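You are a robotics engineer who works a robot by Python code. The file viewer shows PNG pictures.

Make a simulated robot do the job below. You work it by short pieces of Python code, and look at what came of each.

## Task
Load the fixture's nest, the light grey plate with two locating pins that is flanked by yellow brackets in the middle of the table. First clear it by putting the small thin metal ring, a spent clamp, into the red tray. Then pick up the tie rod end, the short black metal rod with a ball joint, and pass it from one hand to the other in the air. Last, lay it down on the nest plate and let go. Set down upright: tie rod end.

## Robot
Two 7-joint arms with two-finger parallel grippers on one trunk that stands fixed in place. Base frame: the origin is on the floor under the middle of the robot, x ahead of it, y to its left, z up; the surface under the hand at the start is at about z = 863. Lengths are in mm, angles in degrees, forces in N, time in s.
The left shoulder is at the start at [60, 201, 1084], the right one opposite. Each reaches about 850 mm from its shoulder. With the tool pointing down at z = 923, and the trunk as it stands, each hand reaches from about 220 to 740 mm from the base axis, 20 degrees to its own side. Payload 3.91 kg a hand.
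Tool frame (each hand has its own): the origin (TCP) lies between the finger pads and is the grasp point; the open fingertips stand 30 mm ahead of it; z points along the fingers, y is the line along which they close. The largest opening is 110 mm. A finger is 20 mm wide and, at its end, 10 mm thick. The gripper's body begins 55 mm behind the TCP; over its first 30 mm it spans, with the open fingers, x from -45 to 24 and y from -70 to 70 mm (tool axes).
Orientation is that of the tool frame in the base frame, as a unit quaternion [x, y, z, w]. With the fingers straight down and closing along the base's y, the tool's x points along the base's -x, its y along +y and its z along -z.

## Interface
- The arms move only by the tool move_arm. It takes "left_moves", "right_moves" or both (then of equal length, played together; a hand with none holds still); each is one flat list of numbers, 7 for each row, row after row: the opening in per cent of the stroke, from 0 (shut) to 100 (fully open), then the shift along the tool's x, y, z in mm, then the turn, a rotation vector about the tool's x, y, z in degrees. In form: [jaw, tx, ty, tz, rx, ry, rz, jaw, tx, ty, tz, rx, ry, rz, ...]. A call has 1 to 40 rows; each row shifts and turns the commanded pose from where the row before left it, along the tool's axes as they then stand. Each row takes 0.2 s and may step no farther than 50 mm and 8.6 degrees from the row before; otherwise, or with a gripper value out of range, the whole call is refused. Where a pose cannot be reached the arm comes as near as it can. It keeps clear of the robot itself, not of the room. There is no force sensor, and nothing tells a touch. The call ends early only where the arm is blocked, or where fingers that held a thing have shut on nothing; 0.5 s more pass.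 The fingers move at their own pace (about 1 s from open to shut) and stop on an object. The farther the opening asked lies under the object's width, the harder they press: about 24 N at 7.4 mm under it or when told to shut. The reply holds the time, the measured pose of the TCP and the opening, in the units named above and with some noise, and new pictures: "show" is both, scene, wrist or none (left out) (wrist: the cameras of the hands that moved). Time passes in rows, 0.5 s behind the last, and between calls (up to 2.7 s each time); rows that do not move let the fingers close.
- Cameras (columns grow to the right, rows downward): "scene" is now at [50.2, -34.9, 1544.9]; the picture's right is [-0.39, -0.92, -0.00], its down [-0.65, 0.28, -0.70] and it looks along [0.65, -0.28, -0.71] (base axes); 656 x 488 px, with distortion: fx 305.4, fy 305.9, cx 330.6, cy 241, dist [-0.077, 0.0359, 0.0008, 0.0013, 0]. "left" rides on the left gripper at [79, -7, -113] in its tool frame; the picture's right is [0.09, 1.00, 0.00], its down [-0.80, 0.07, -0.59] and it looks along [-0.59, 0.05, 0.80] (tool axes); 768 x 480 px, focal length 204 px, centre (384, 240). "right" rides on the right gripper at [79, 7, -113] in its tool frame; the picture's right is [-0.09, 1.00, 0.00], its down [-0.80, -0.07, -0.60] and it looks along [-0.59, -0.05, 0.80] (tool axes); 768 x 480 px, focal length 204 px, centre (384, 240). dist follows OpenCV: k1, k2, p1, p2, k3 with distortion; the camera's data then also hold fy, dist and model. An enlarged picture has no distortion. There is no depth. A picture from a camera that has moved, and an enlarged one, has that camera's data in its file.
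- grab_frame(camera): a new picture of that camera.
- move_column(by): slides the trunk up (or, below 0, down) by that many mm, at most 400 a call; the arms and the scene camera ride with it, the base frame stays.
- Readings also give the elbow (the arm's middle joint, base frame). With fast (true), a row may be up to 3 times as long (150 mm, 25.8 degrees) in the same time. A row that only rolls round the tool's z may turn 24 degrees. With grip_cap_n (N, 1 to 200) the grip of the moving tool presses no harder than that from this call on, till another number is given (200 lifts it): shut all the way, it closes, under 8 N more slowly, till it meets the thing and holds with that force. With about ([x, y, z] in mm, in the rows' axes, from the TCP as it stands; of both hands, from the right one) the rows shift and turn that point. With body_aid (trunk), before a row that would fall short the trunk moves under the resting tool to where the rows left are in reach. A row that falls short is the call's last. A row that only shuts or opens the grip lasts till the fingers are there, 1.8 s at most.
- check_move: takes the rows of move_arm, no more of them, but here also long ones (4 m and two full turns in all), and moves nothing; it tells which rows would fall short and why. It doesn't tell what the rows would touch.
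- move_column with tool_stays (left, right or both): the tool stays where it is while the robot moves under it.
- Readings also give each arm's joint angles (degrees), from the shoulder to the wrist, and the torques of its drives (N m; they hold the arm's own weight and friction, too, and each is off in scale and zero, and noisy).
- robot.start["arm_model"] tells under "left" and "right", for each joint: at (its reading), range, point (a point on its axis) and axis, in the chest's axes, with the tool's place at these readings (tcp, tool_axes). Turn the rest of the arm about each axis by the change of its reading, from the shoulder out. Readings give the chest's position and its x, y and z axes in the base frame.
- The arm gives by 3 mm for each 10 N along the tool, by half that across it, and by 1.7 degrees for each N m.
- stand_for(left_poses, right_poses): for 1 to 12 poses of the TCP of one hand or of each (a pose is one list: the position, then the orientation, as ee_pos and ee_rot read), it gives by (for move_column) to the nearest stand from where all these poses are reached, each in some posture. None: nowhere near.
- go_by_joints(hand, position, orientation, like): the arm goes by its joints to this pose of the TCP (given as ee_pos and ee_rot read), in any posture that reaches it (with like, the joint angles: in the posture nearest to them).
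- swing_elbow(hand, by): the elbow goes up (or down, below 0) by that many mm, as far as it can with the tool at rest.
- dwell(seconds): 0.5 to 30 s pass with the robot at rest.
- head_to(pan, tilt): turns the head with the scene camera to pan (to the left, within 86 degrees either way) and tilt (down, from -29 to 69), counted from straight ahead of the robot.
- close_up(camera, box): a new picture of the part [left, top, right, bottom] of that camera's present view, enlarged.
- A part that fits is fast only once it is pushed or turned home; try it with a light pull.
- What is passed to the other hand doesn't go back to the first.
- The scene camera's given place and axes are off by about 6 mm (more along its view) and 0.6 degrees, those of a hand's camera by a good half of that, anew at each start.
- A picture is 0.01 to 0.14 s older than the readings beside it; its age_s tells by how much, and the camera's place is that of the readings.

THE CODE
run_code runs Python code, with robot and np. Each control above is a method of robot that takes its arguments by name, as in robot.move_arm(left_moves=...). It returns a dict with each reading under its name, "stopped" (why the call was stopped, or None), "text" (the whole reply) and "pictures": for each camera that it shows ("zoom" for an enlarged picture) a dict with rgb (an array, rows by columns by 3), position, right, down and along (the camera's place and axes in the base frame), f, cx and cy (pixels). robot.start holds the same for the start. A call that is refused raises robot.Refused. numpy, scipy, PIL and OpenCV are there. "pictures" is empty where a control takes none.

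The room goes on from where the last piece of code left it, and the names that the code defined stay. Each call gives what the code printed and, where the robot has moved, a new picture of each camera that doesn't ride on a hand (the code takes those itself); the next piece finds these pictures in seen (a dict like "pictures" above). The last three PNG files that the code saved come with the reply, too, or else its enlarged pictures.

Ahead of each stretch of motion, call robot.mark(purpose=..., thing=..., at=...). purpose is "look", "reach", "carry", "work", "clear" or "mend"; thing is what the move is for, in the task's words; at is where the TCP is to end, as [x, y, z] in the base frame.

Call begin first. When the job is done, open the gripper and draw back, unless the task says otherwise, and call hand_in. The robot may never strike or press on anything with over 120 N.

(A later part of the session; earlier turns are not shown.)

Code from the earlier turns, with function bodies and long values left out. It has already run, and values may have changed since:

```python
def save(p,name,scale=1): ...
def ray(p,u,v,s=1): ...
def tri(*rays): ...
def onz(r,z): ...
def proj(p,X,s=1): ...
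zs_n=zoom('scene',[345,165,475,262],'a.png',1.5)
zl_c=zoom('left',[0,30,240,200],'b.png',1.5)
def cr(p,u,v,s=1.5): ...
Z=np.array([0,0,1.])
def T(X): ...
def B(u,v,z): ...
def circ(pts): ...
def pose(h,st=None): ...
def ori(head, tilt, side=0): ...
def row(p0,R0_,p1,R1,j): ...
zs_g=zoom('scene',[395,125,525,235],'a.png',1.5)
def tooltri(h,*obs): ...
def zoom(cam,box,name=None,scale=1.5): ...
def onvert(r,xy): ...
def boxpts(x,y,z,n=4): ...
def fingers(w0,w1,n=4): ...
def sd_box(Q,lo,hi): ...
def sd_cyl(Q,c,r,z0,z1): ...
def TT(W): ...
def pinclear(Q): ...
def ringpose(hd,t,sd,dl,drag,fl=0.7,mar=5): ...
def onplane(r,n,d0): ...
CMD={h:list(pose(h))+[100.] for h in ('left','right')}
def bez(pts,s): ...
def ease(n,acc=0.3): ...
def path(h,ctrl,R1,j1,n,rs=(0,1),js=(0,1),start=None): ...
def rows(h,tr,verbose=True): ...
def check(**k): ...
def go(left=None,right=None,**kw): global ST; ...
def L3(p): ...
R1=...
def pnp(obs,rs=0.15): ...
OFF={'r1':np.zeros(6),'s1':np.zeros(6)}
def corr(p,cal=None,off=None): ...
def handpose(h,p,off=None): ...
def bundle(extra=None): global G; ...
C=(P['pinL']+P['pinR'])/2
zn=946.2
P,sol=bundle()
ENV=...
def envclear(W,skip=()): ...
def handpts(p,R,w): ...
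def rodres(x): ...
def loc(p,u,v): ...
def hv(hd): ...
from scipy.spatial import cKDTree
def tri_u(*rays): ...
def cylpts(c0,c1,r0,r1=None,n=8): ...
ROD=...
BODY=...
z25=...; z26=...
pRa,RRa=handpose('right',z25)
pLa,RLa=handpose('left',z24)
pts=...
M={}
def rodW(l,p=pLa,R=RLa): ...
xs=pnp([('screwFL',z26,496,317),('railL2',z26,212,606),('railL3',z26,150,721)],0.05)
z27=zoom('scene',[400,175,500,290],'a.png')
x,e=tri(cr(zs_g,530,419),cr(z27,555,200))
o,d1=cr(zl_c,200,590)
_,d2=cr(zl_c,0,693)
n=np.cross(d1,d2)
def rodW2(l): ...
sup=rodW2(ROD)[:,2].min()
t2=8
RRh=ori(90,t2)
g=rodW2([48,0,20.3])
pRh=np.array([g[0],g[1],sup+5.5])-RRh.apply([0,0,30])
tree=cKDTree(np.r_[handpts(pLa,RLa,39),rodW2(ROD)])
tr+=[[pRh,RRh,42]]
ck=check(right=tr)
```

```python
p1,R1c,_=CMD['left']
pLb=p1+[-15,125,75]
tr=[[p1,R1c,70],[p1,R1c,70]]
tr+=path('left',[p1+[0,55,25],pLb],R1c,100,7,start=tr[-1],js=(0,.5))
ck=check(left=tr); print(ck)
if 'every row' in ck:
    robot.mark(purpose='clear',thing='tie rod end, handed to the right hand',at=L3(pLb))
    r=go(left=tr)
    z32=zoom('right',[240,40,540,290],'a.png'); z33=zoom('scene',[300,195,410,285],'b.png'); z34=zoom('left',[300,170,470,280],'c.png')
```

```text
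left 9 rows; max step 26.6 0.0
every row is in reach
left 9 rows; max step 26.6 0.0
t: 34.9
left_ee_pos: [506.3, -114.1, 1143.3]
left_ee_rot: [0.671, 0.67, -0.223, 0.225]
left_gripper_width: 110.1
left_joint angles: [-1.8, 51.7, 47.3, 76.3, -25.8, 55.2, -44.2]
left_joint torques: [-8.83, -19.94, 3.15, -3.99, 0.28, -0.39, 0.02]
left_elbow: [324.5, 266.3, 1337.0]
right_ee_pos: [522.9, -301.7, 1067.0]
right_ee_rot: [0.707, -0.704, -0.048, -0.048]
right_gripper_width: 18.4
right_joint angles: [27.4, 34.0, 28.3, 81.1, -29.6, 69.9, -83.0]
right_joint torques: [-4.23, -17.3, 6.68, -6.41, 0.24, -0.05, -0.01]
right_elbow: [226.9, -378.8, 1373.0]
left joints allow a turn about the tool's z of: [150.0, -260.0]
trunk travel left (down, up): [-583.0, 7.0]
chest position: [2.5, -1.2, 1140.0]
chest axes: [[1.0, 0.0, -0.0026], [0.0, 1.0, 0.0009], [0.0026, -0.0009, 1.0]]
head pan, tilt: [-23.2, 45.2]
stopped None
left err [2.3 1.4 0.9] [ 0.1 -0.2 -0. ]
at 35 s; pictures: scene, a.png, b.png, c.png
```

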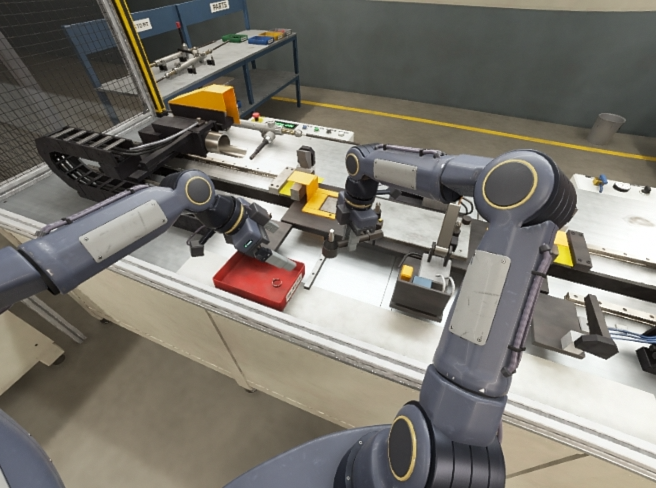

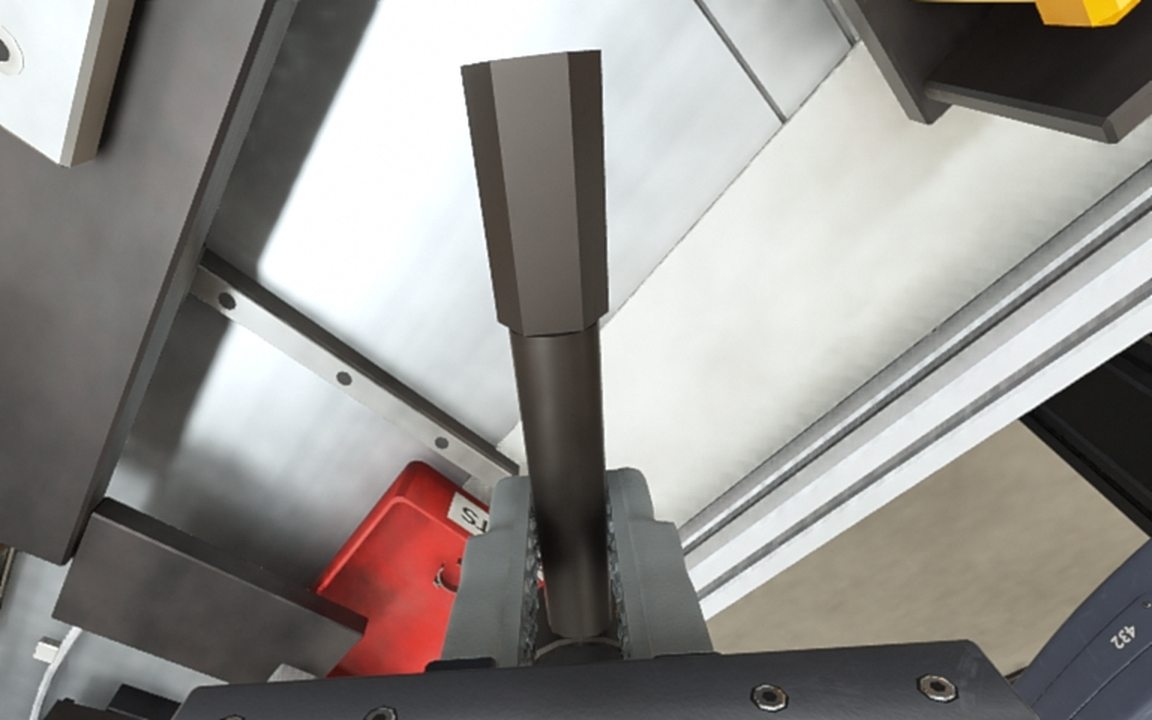

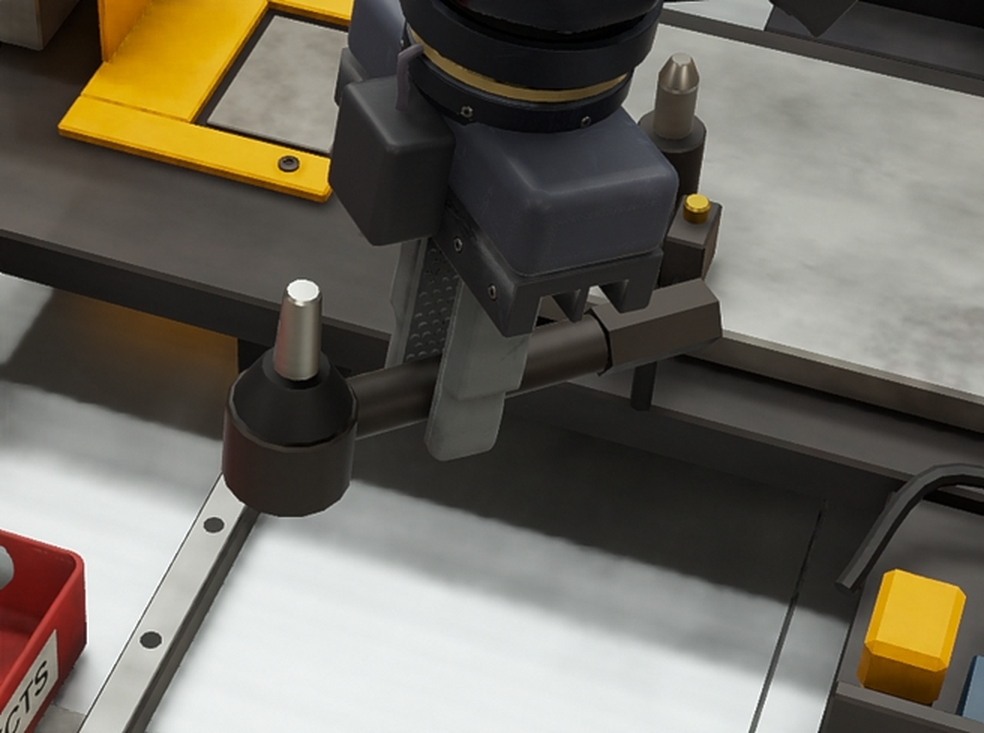

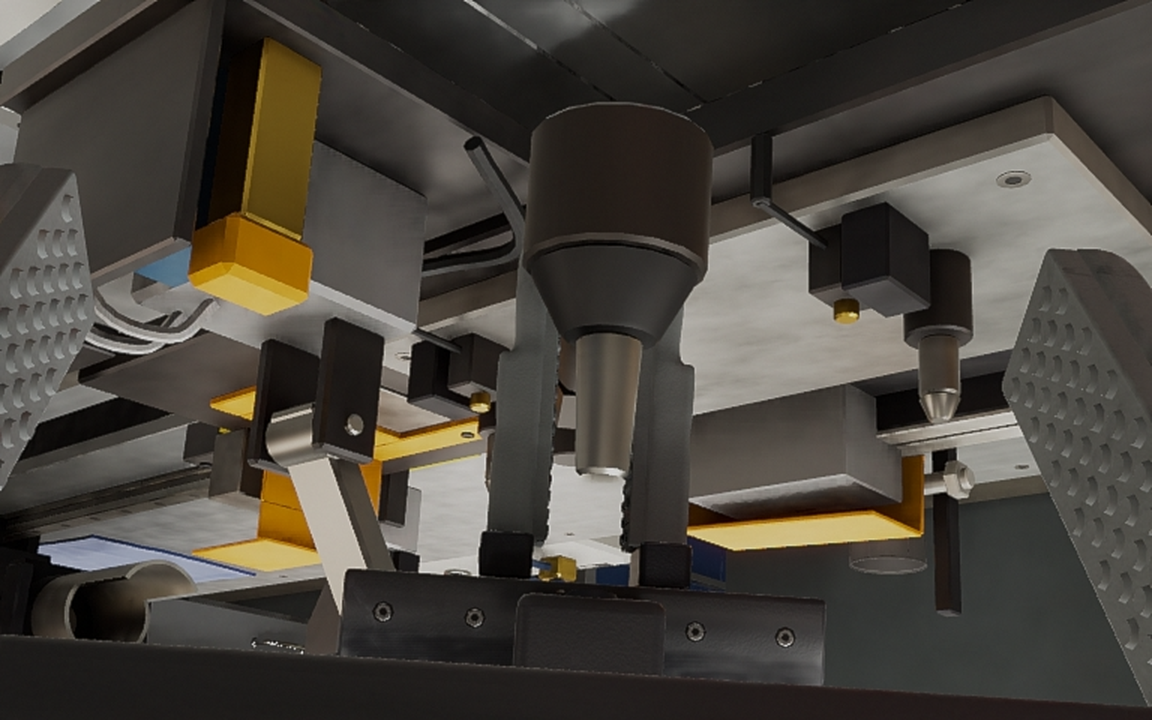

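```python
xr=pnp([('railL1',z32,227,301),('railL2',z32,344,378),('railL3',z32,441,442),('seam',z32,785,122),('plateFL',z32,61,163)],0.25)
OFF['r4']=xr; z32['stn']='r4'; pRa,RRa=handpose('right',z32); print(pRa,(RRa*RRh.inv()).as_rotvec(degrees=True))
xl=pnp([('screwFL',z34,1014,179),('pinL',z34,939,420),('ledL',z34,846,319),('boltL',z34,354,425)],0.2); OFF['l4']=xl; z34['stn']='l4'
stud,e=tri(cr(z33,303,291),cr(z34,602,473)); print(stud,e)
hf=[tri(cr(z32,490,61),cr(z33,698,279)),tri(cr(z32,567,52),cr(z33,718,302))]; print(hf)
stud_l=RRa.inv().apply(stud-pRa); hf_l=RRa.inv().apply((hf[0][0]+hf[1][0])/2-pRa)
print('support below TCP, head / hex',RRh.apply(stud_l)[2]-76.1,RRh.apply(hf_l)[2]-20.3)
RODR=RRh.inv().apply(rodW2(ROD)-pRh); print('model',RRh.apply(RODR)[:,2].min())
ENV['backunit']=([-130,115,860],[15,260,1045]); ENV['clamptip']=([-101,-105,1085],[-65,-62,1135])
RRp=ori(50,8); pRp=B(12,3,zn+5.5)-RRp.apply([0,0,30]); pRq=pRp+[0,0,14]
CMD['right'][0]=pRa; CMD['right'][1]=RRh
HPTS=np.r_[fingers(19,19),BODY]
def forearm(p,R):
    w=p-R.apply([0,0,205]); s=np.array([60,-202,1139]); d=np.linalg.norm(w-s); a=(w-s)/d; x=(338**2-312**2+d*d)/(2*d); rr=np.sqrt(max(338**2-x*x,0))
    side=np.cross(a,Z); side/=np.linalg.norm(side); up=np.cross(side,a); el=s+a*x+rr*(up*np.cos(.55)+side*np.sin(.55))
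    return d,envclear(np.linspace(w,el,16))
best=None
for c1,c2,rs in [((110,-90,1090),(14,8,1085),(.3,.95)),((105,-80,1085),(14,3,1075),(.35,.95)),((100,-60,1085),(12,3,1070),(.4,.95)),((115,-70,1085),(12,3,1080),(.2,.9))]:
    tr=path('right',[B(*c1),B(*c2),pRq],RRp,0,40,rs=rs)
    a=[envclear(p+R.apply(HPTS),skip=('plate','beam')) for p,R,j in tr]; b=[envclear(p+R.apply(RODR),skip=('plate','beam')) for p,R,j in tr]; f=[forearm(p,R) for p,R,j in tr]
    print(c1,c2,rs,min(a,key=lambda k:k[1]),min(b,key=lambda k:k[1]),max(x[0] for x in f).round(),min([x[1] for x in f],key=lambda k:k[1]))
```

```text
[-0.39, -5.04, 0.03, -0.03, 0.09, 0.35] [ 0.4 -0.2  0.1 -0.1  0.1  0.3 -0.2 -0.1 -0.4  0.2 -0.   0.1  0.6]
[ 521.3 -303.  1067. ] [-0.2 -0.2  0.6]
[2.04, -3.25, -0.76, -0.04, 0.03, 0.07] [-0.2 -0.1  0.3  0.4 -0.3 -0.3  0.1 -0.  -0.1  0.1  0.1]
[ 521.6 -253.1 1107.2] [0.2 0.2]
[(array([ 528.3, -394. , 1052.4]), array([0.4, 0.4])), (array([ 516.6, -394.3, 1052.5]), array([0.2, 0.2]))]
support below TCP, head / hex -35.74792026850415 -35.21410556074951
model -35.208042062247145
(110, -90, 1090) (14, 8, 1085) (0.3, 0.95) ('clamparm', 14.4) ('pinL', 15.4) 641.0 ('clamptip', 73.6)
(105, -80, 1085) (14, 3, 1075) (0.35, 0.95) ('clamparm', 14.4) ('pinL', 14.2) 640.0 ('clamptip', 73.6)
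(100, -60, 1085) (12, 3, 1070) (0.4, 0.95) ('clamparm', 14.4) ('pinL', 14.5) 640.0 ('clamptip', 73.6)
(115, -70, 1085) (12, 3, 1080) (0.2, 0.9) ('clamparm', 14.4) ('pinL', 15.5) 639.0 ('clamptip', 73.6)
at 35 s; pictures: none, as the robot has not moved
```

```python
pRp=B(11,4,zn+5.8)-RRp.apply([0,0,30]); pRq=pRp+[0,0,14]
tr=path('right',[B(112,-75,1090),B(12,6,1085),pRq],RRp,0,14,rs=(.25,.9))
ck=check(right=tr+[[pRp,RRp,0]]); print(ck)
if 'every row' in ck:
    robot.mark(purpose='carry',thing='tie rod end, onto the nest plate',at=L3(pRp))
    r=go(right=tr)
    R4=robot.grab_frame(camera='right')['pictures']['right']; R4['cam']='r'; save(R4,'a.png',1.5)
    z35=zoom('scene',[350,175,480,270],'b.png'); z36=zoom('left',[335,190,455,275],'c.png')
```

```text
right 15 rows; max step 28.4 5.6
every row is in reach
right 14 rows; max step 28.4 5.6
t: 38.8
left_ee_pos: [506.3, -114.6, 1143.1]
left_ee_rot: [0.671, 0.67, -0.223, 0.225]
left_gripper_width: 110.1
left_joint angles: [-1.8, 51.7, 47.3, 76.3, -25.8, 55.3, -44.2]
left_joint torques: [-8.2, -20.75, 3.47, -3.8, 0.37, -0.5, 0.01]
left_elbow: [324.5, 266.3, 1337.0]
right_ee_pos: [591.8, -555.1, 998.2]
right_ee_rot: [-0.425, 0.903, 0.03, 0.062]
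right_gripper_width: 18.4
right_joint angles: [36.8, 62.1, 20.6, 23.3, -28.0, 84.7, -80.1]
right_joint torques: [-5.7, -23.19, 2.75, -7.06, 0.29, 0.0, -0.09]
right_elbow: [297.5, -423.9, 1224.4]
right joints allow a turn about the tool's z of: [260.0, -90.0]
trunk travel left (down, up): [-583.0, 7.0]
chest position: [2.7, -1.9, 1139.4]
chest axes: [[1.0, 0.0, -0.0028], [0.0, 1.0, 0.0015], [0.0028, -0.0015, 1.0]]
head pan, tilt: [-23.2, 45.2]
stopped None
right err [0.6 1.6 2.5] [-0.   0.1  0.4]
at 39 s; pictures: scene, a.png, b.png, c.png
```

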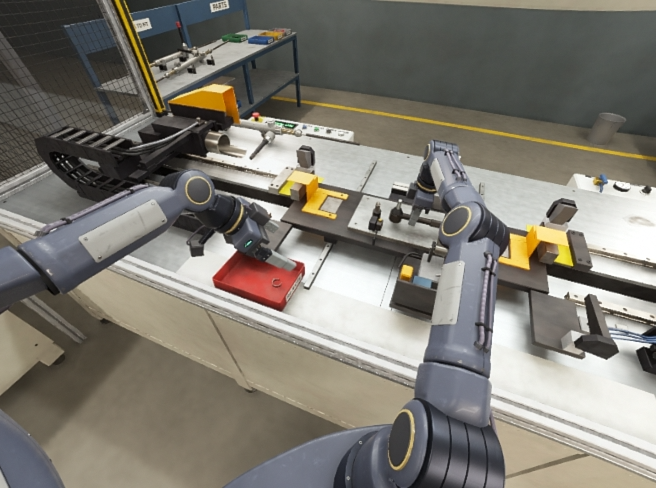

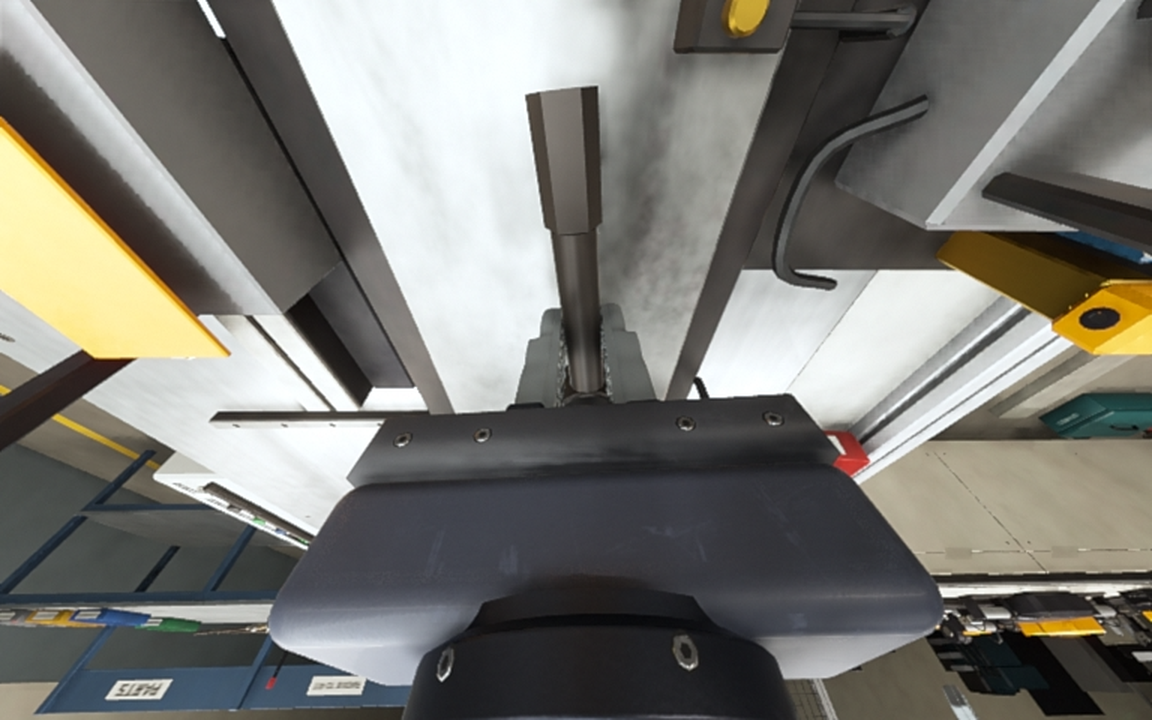

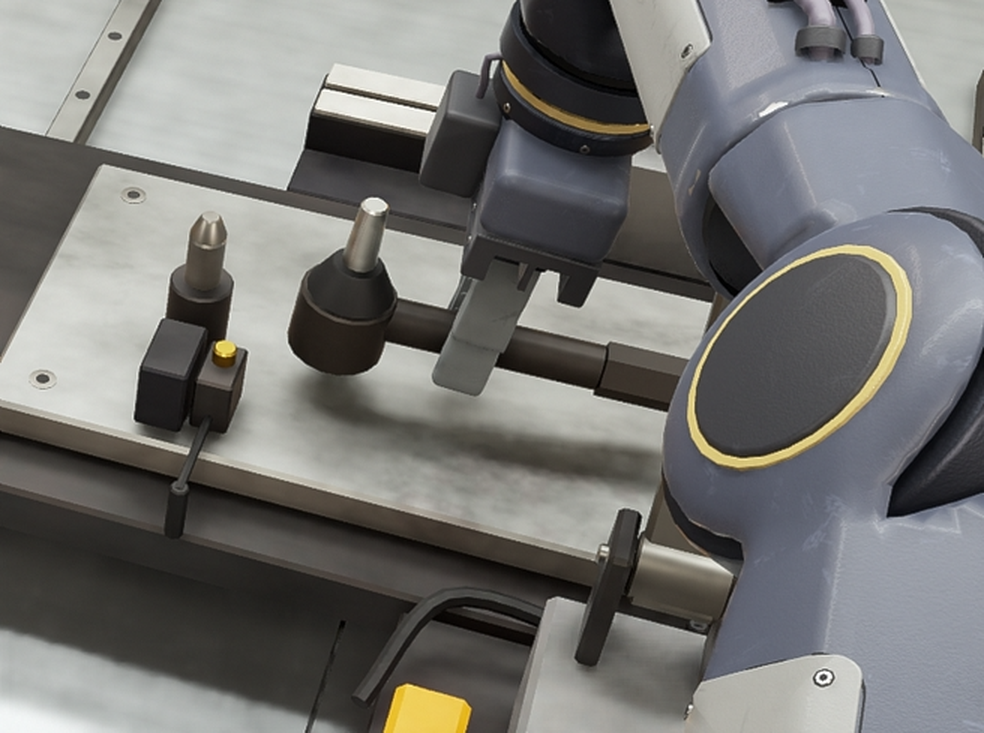

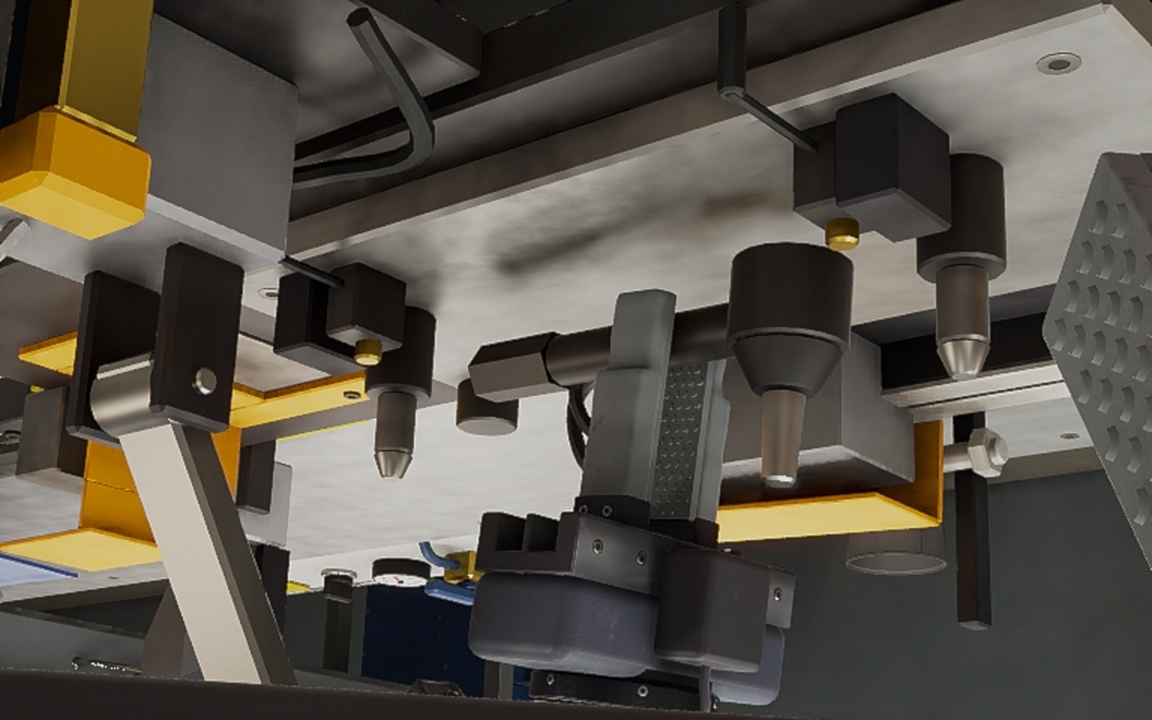

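```python
OFF['l5']=pnp([('screwFL',z36,1059,64),('pinL',z36,963,377),('ledL',z36,842,245),('boltL',z36,205,381),('pinR',z36,393,476),('screwFR',z36,272,293)],0.2); z36['stn']='l5'
OFF['s5']=np.zeros(6); print([proj(corr(z35),P[n],1.5) for n in ('screwFL','screwBL','pinL')])
stud,e=tri(cr(z35,375,205),cr(z36,779,484)); print(T(stud),e)
pin,e=tri(cr(z35,210,216),cr(z36,963,377)); print(T(pin),e)
hn,e=tri(cr(z35,607,361),cr(z36,549,383)); print(T(hn),e)
gap=stud[2]-76.0-zn; print('gap head',gap,'gap hex',hn[2]-23.4-zn)
```

```text
[4.97, -0.9, -2.43, -0.3, 0.19, -0.26] [-0.  -0.   0.2 -0.  -0.2 -0.3  0.6  0.  -0.7  0.6  0.1 -0.2 -0.6  0.4
 -0.5]
[array([ 42.3, 379.2]), array([133.1, 195. ]), array([210.4, 216.8])]
[  56.6   -0.7 1039.5] [0.3 0.3]
[ 120.6   -0.1 1014.8] [0.2 0.2]
[-44.8   2.8 987.4] [0.6 0.6]
gap head 17.310028461478396 gap hex 17.790996699779953
at 39 s; pictures: none, as the robot has not moved
```

```python
p1,R1c,_=CMD['right']
tr=path('right',[p1+[0,0,-18.4]],R1c,0,4)
r=go(right=tr)
z37=zoom('scene',[350,175,480,270],'b.png'); z38=zoom('left',[335,190,455,275],'c.png'); z38['stn']='l5'
print(z38['position']-z36['position'])
```

```text
right 4 rows; max step 5.7 0.0
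t: 39.8
left_ee_pos: [506.2, -114.4, 1143.3]
left_ee_rot: [0.671, 0.67, -0.223, 0.225]
left_gripper_width: 110.1
left_joint angles: [-1.8, 51.7, 47.3, 76.3, -25.8, 55.3, -44.2]
left_joint torques: [-8.22, -20.09, 3.18, -3.87, 0.34, -0.53, 0.02]
left_elbow: [324.5, 266.3, 1337.0]
right_ee_pos: [593.6, -555.7, 981.8]
right_ee_rot: [-0.425, 0.902, 0.032, 0.063]
right_gripper_width: 18.4
right_joint angles: [37.4, 63.2, 20.5, 24.2, -27.8, 82.7, -80.2]
right_joint torques: [-4.21, -21.68, 2.49, -6.69, 0.07, -0.2, 0.03]
right_elbow: [297.9, -428.1, 1216.6]
right joints allow a turn about the tool's z of: [260.0, -90.0]
trunk travel left (down, up): [-583.0, 7.0]
chest position: [2.6, -1.7, 1139.5]
chest axes: [[1.0, 0.0, -0.0027], [0.0, 1.0, 0.0013], [0.0027, -0.0013, 1.0]]
head pan, tilt: [-23.2, 45.2]
stopped None
right err [2.4 1.  4.5] [0.2 0.1 0.5]
[-0.1  0.2  0.2]
at 40 s; pictures: scene, b.png, c.png
```

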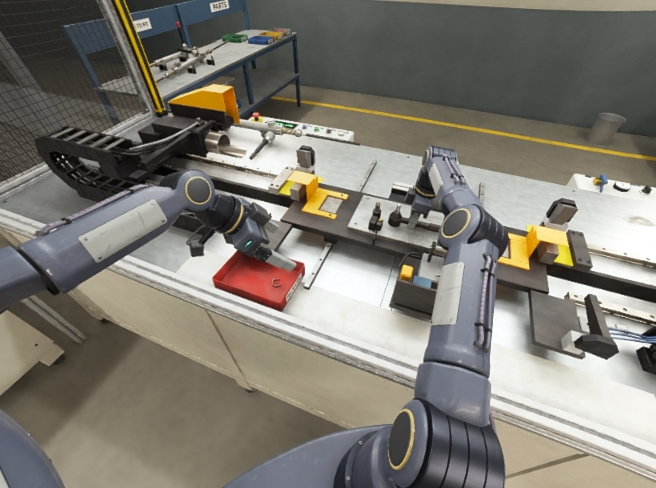

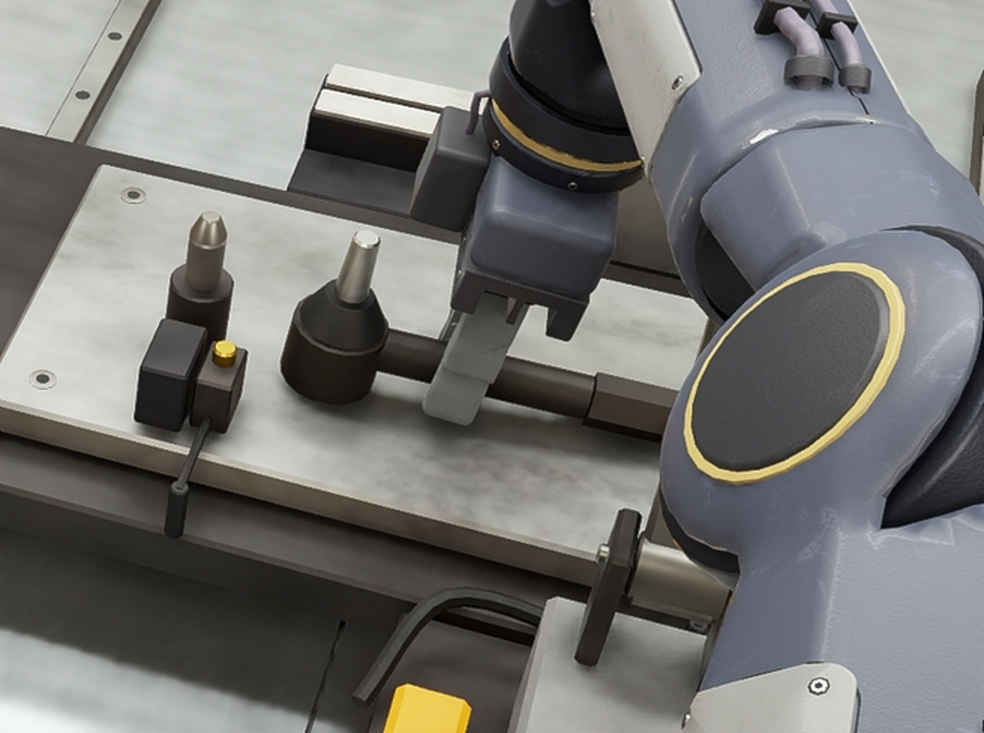

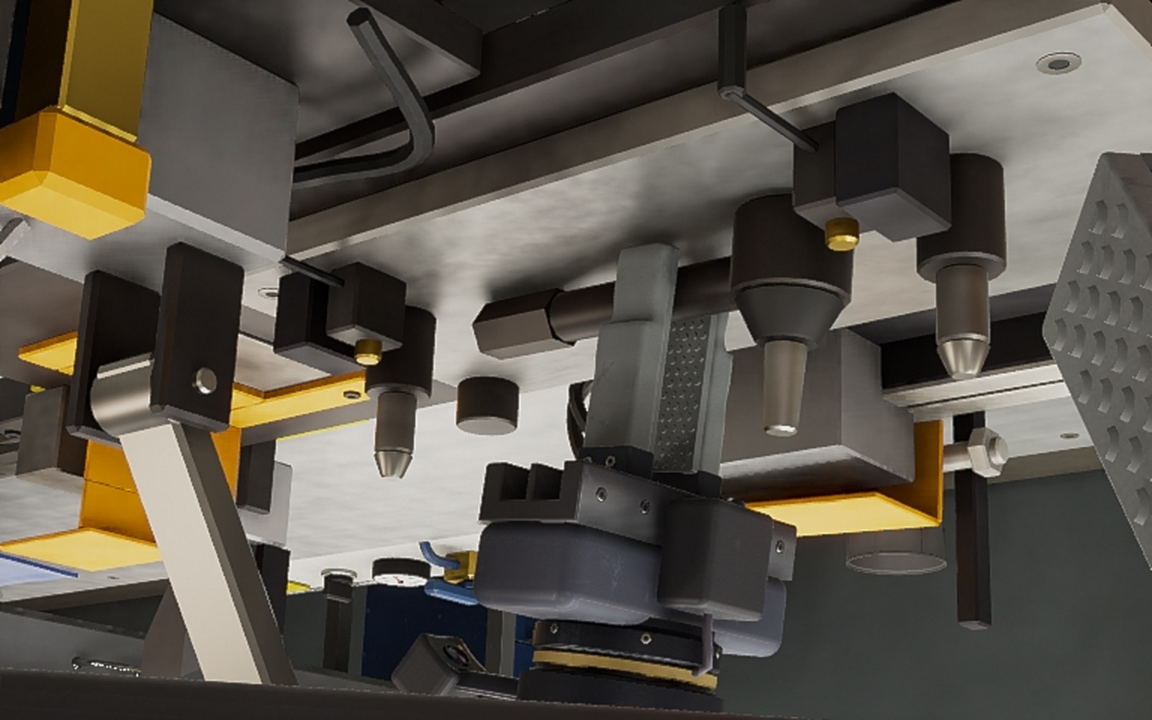

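```python
stud,e=tri(cr(z37,366,238),cr(z38,781,432)); print(T(stud),e,'gap',stud[2]-76.0-zn)
p1,R1c,_=CMD['right']; act=stud-R1c.apply(stud_l); dA=act-p1; print(dA)
tree=cKDTree(act+R1c.apply(RODR)); HP46=np.r_[fingers(46,46),BODY]
print(T(p1))
for c1,c2,c3,hd in [((8,2,1075),(35,-15,1110),(95,-150,1170),60),((8,2,1085),(50,-15,1110),(100,-130,1170),60),((6,2,1090),(60,-25,1105),(105,-140,1180),55)]:
    tr=path('right',[B(*c1),B(*c2),B(*c3)],ori(hd,8),42,30,rs=(.15,.7))
    a=[envclear(p+dA+R.apply(HP46),skip=('plate','beam')) for p,R,j in tr]; f=[forearm(p,R) for p,R,j in tr]
    print(min(a,key=lambda k:k[1]),min(tree.query(p+dA+R.apply(HP46))[0].min() for p,R,j in tr).round(1),max(x[0] for x in f).round(),min([x[1] for x in f],key=lambda k:k[1]),check(right=tr))
```

```text
[  57.4   -0.9 1022.8] [0.1 0.1] gap 0.5871898081152267
[-0.7  2.1  5.1]
[  6.8   4.4 977.3]
right 30 rows; max step 12.1 0.8
('clamparm', 12.7) 13.4 640.0 ('clamptip', 59.6) every row is in reach
right 30 rows; max step 11.7 0.8
('clamparm', 12.7) 13.4 642.0 ('clamptip', 59.6) every row is in reach
right 30 rows; max step 12.2 0.4
('clamparm', 12.7) 13.4 640.0 ('clamptip', 59.6) every row is in reach
at 40 s; pictures: scene
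```

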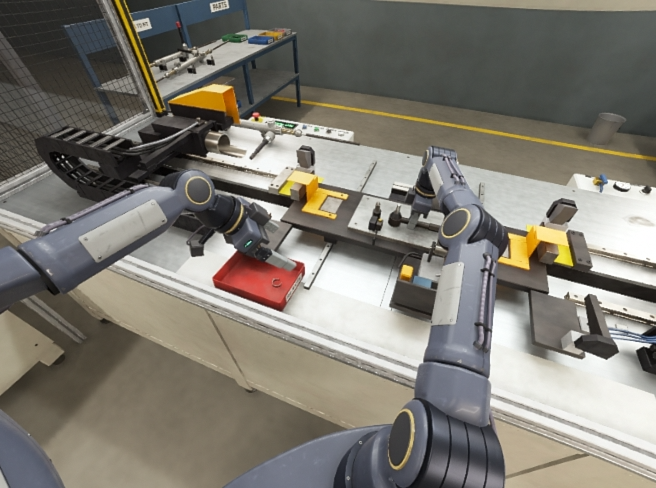

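```python
tr=[[p1,R1c,44],[p1,R1c,44]]
pe=B(110,-140,1180)
tr+=path('right',[B(8,4,1085),B(55,-10,1110),pe],ori(55,8),100,11,rs=(.15,.6),js=(.35,1),start=tr[-1])
print([envclear(handpts(p+dA,R,j*1.1),skip=('plate','beam')) for p,R,j in tr]); print([tree.query(handpts(p+dA,R,j*1.1))[0].min().round() for p,R,j in tr])
ck=check(right=tr); print(ck)
if 'every row' in ck:
    robot.mark(purpose='clear',thing='tie rod end',at=L3(pe))
    r=go(right=tr)
    z39=zoom('scene',[350,175,480,270],'a.png'); z40=zoom('left',[335,190,455,275],'b.png'); z41=zoom('scene',[200,230,320,320],'c.png')
```

```text
[('clamparm', 12.7), ('clamparm', 12.7), ('clamparm', 13.9), ('clamparm', 17.6), ('clamparm', 32.5), ('clamptip', 45.7), ('clamptip', 57.5), ('clamptip', 74.3), ('clamptip', 95.3), ('clamptip', 115.7), ('clamptip', 135.1), ('clamptip', 149.0), ('clampwall', 153.9)]
[np.float64(15.0), np.float64(15.0), np.float64(15.0), np.float64(20.0), np.float64(29.0), np.float64(27.0), np.float64(48.0), np.float64(68.0), np.float64(88.0), np.float64(112.0), np.float64(136.0), np.float64(153.0), np.float64(160.0)]
right 13 rows; max step 33.8 1.3
every row is in reach
right 13 rows; max step 33.8 1.3
t: 43.5
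left_ee_pos: [506.3, -114.4, 1143.2]
left_ee_rot: [0.671, 0.67, -0.223, 0.225]
left_gripper_width: 110.1
left_joint angles: [-1.9, 51.8, 47.3, 76.2, -25.9, 55.3, -44.2]
left_joint torques: [-7.91, -21.06, 3.23, -4.06, 0.38, -0.52, 0.03]
left_elbow: [330.5, 264.3, 1338.1]
right_ee_pos: [562.6, -380.8, 1184.1]
right_ee_rot: [-0.461, 0.885, 0.031, 0.06]
right_gripper_width: 107.5
right_joint angles: [24.3, 34.1, 24.6, 54.0, -26.8, 88.5, -60.7]
right_joint torques: [-3.53, -16.03, 4.27, -6.45, 0.19, 0.07, -0.05]
right_elbow: [231.2, -369.5, 1376.3]
right joints allow a turn about the tool's z of: [250.0, -120.0]
trunk travel left (down, up): [-583.0, 7.0]
chest position: [2.3, -1.2, 1140.4]
chest axes: [[1.0, 0.0, -0.0025], [0.0, 1.0, 0.0009], [0.0025, -0.0009, 1.0]]
head pan, tilt: [-23.2, 45.2]
stopped None
right err [0.6 0.8 4.1] [-0.2  0.1  0. ]
at 44 s; pictures: scene, a.png, b.png, c.png
```

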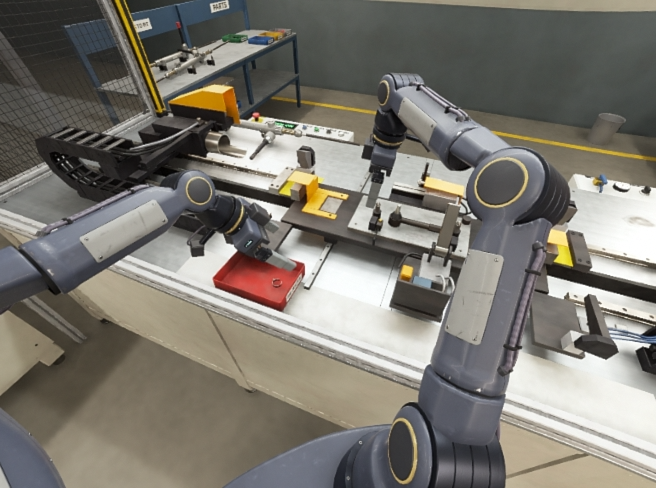

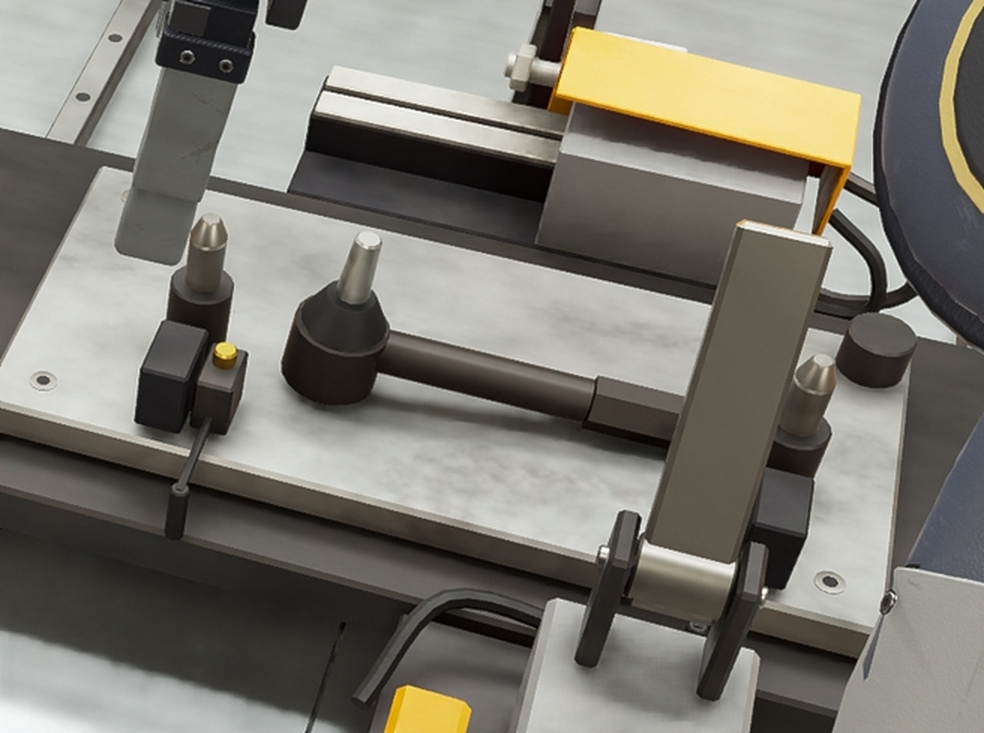

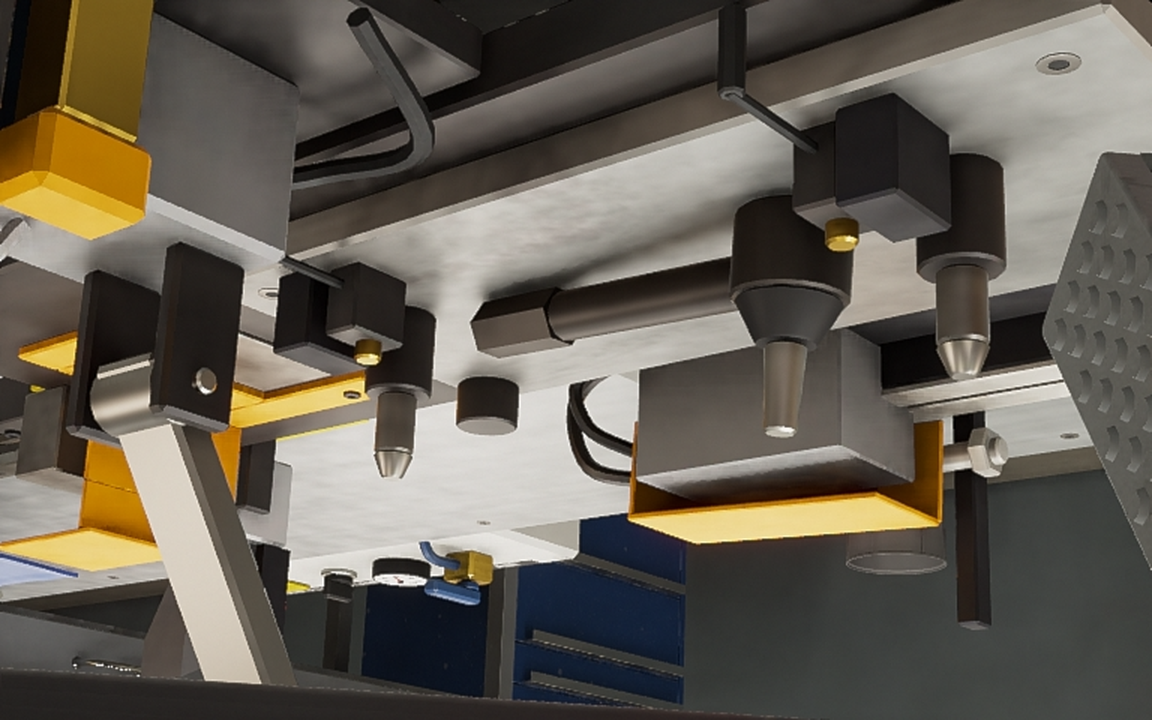

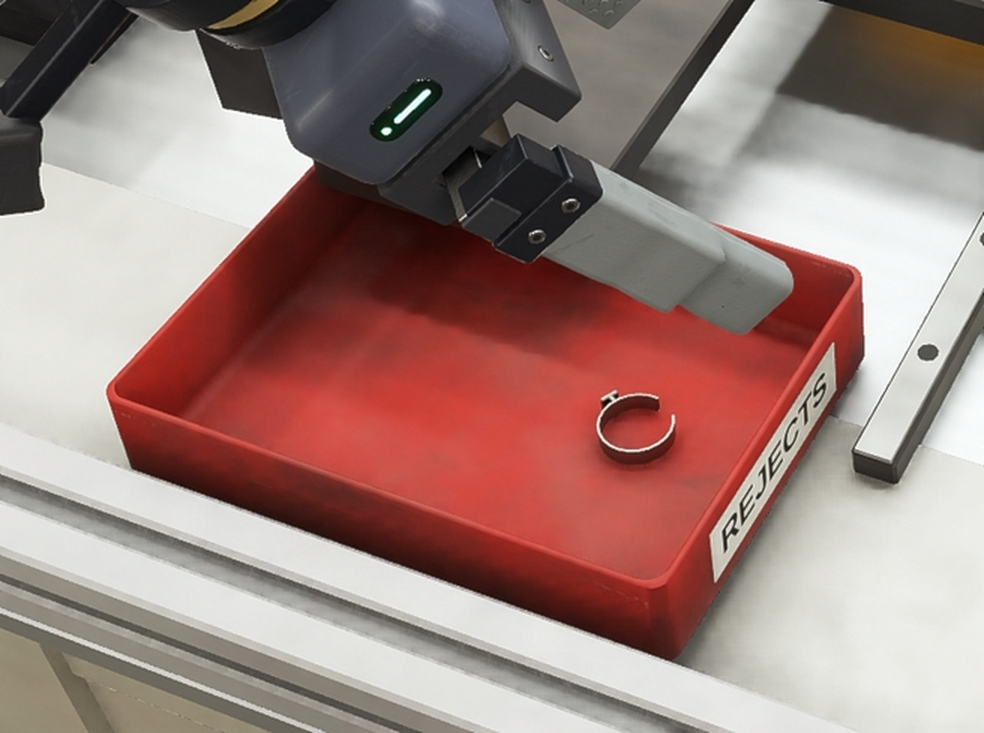

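Request:
hand_in()

```text
Handed in.
```

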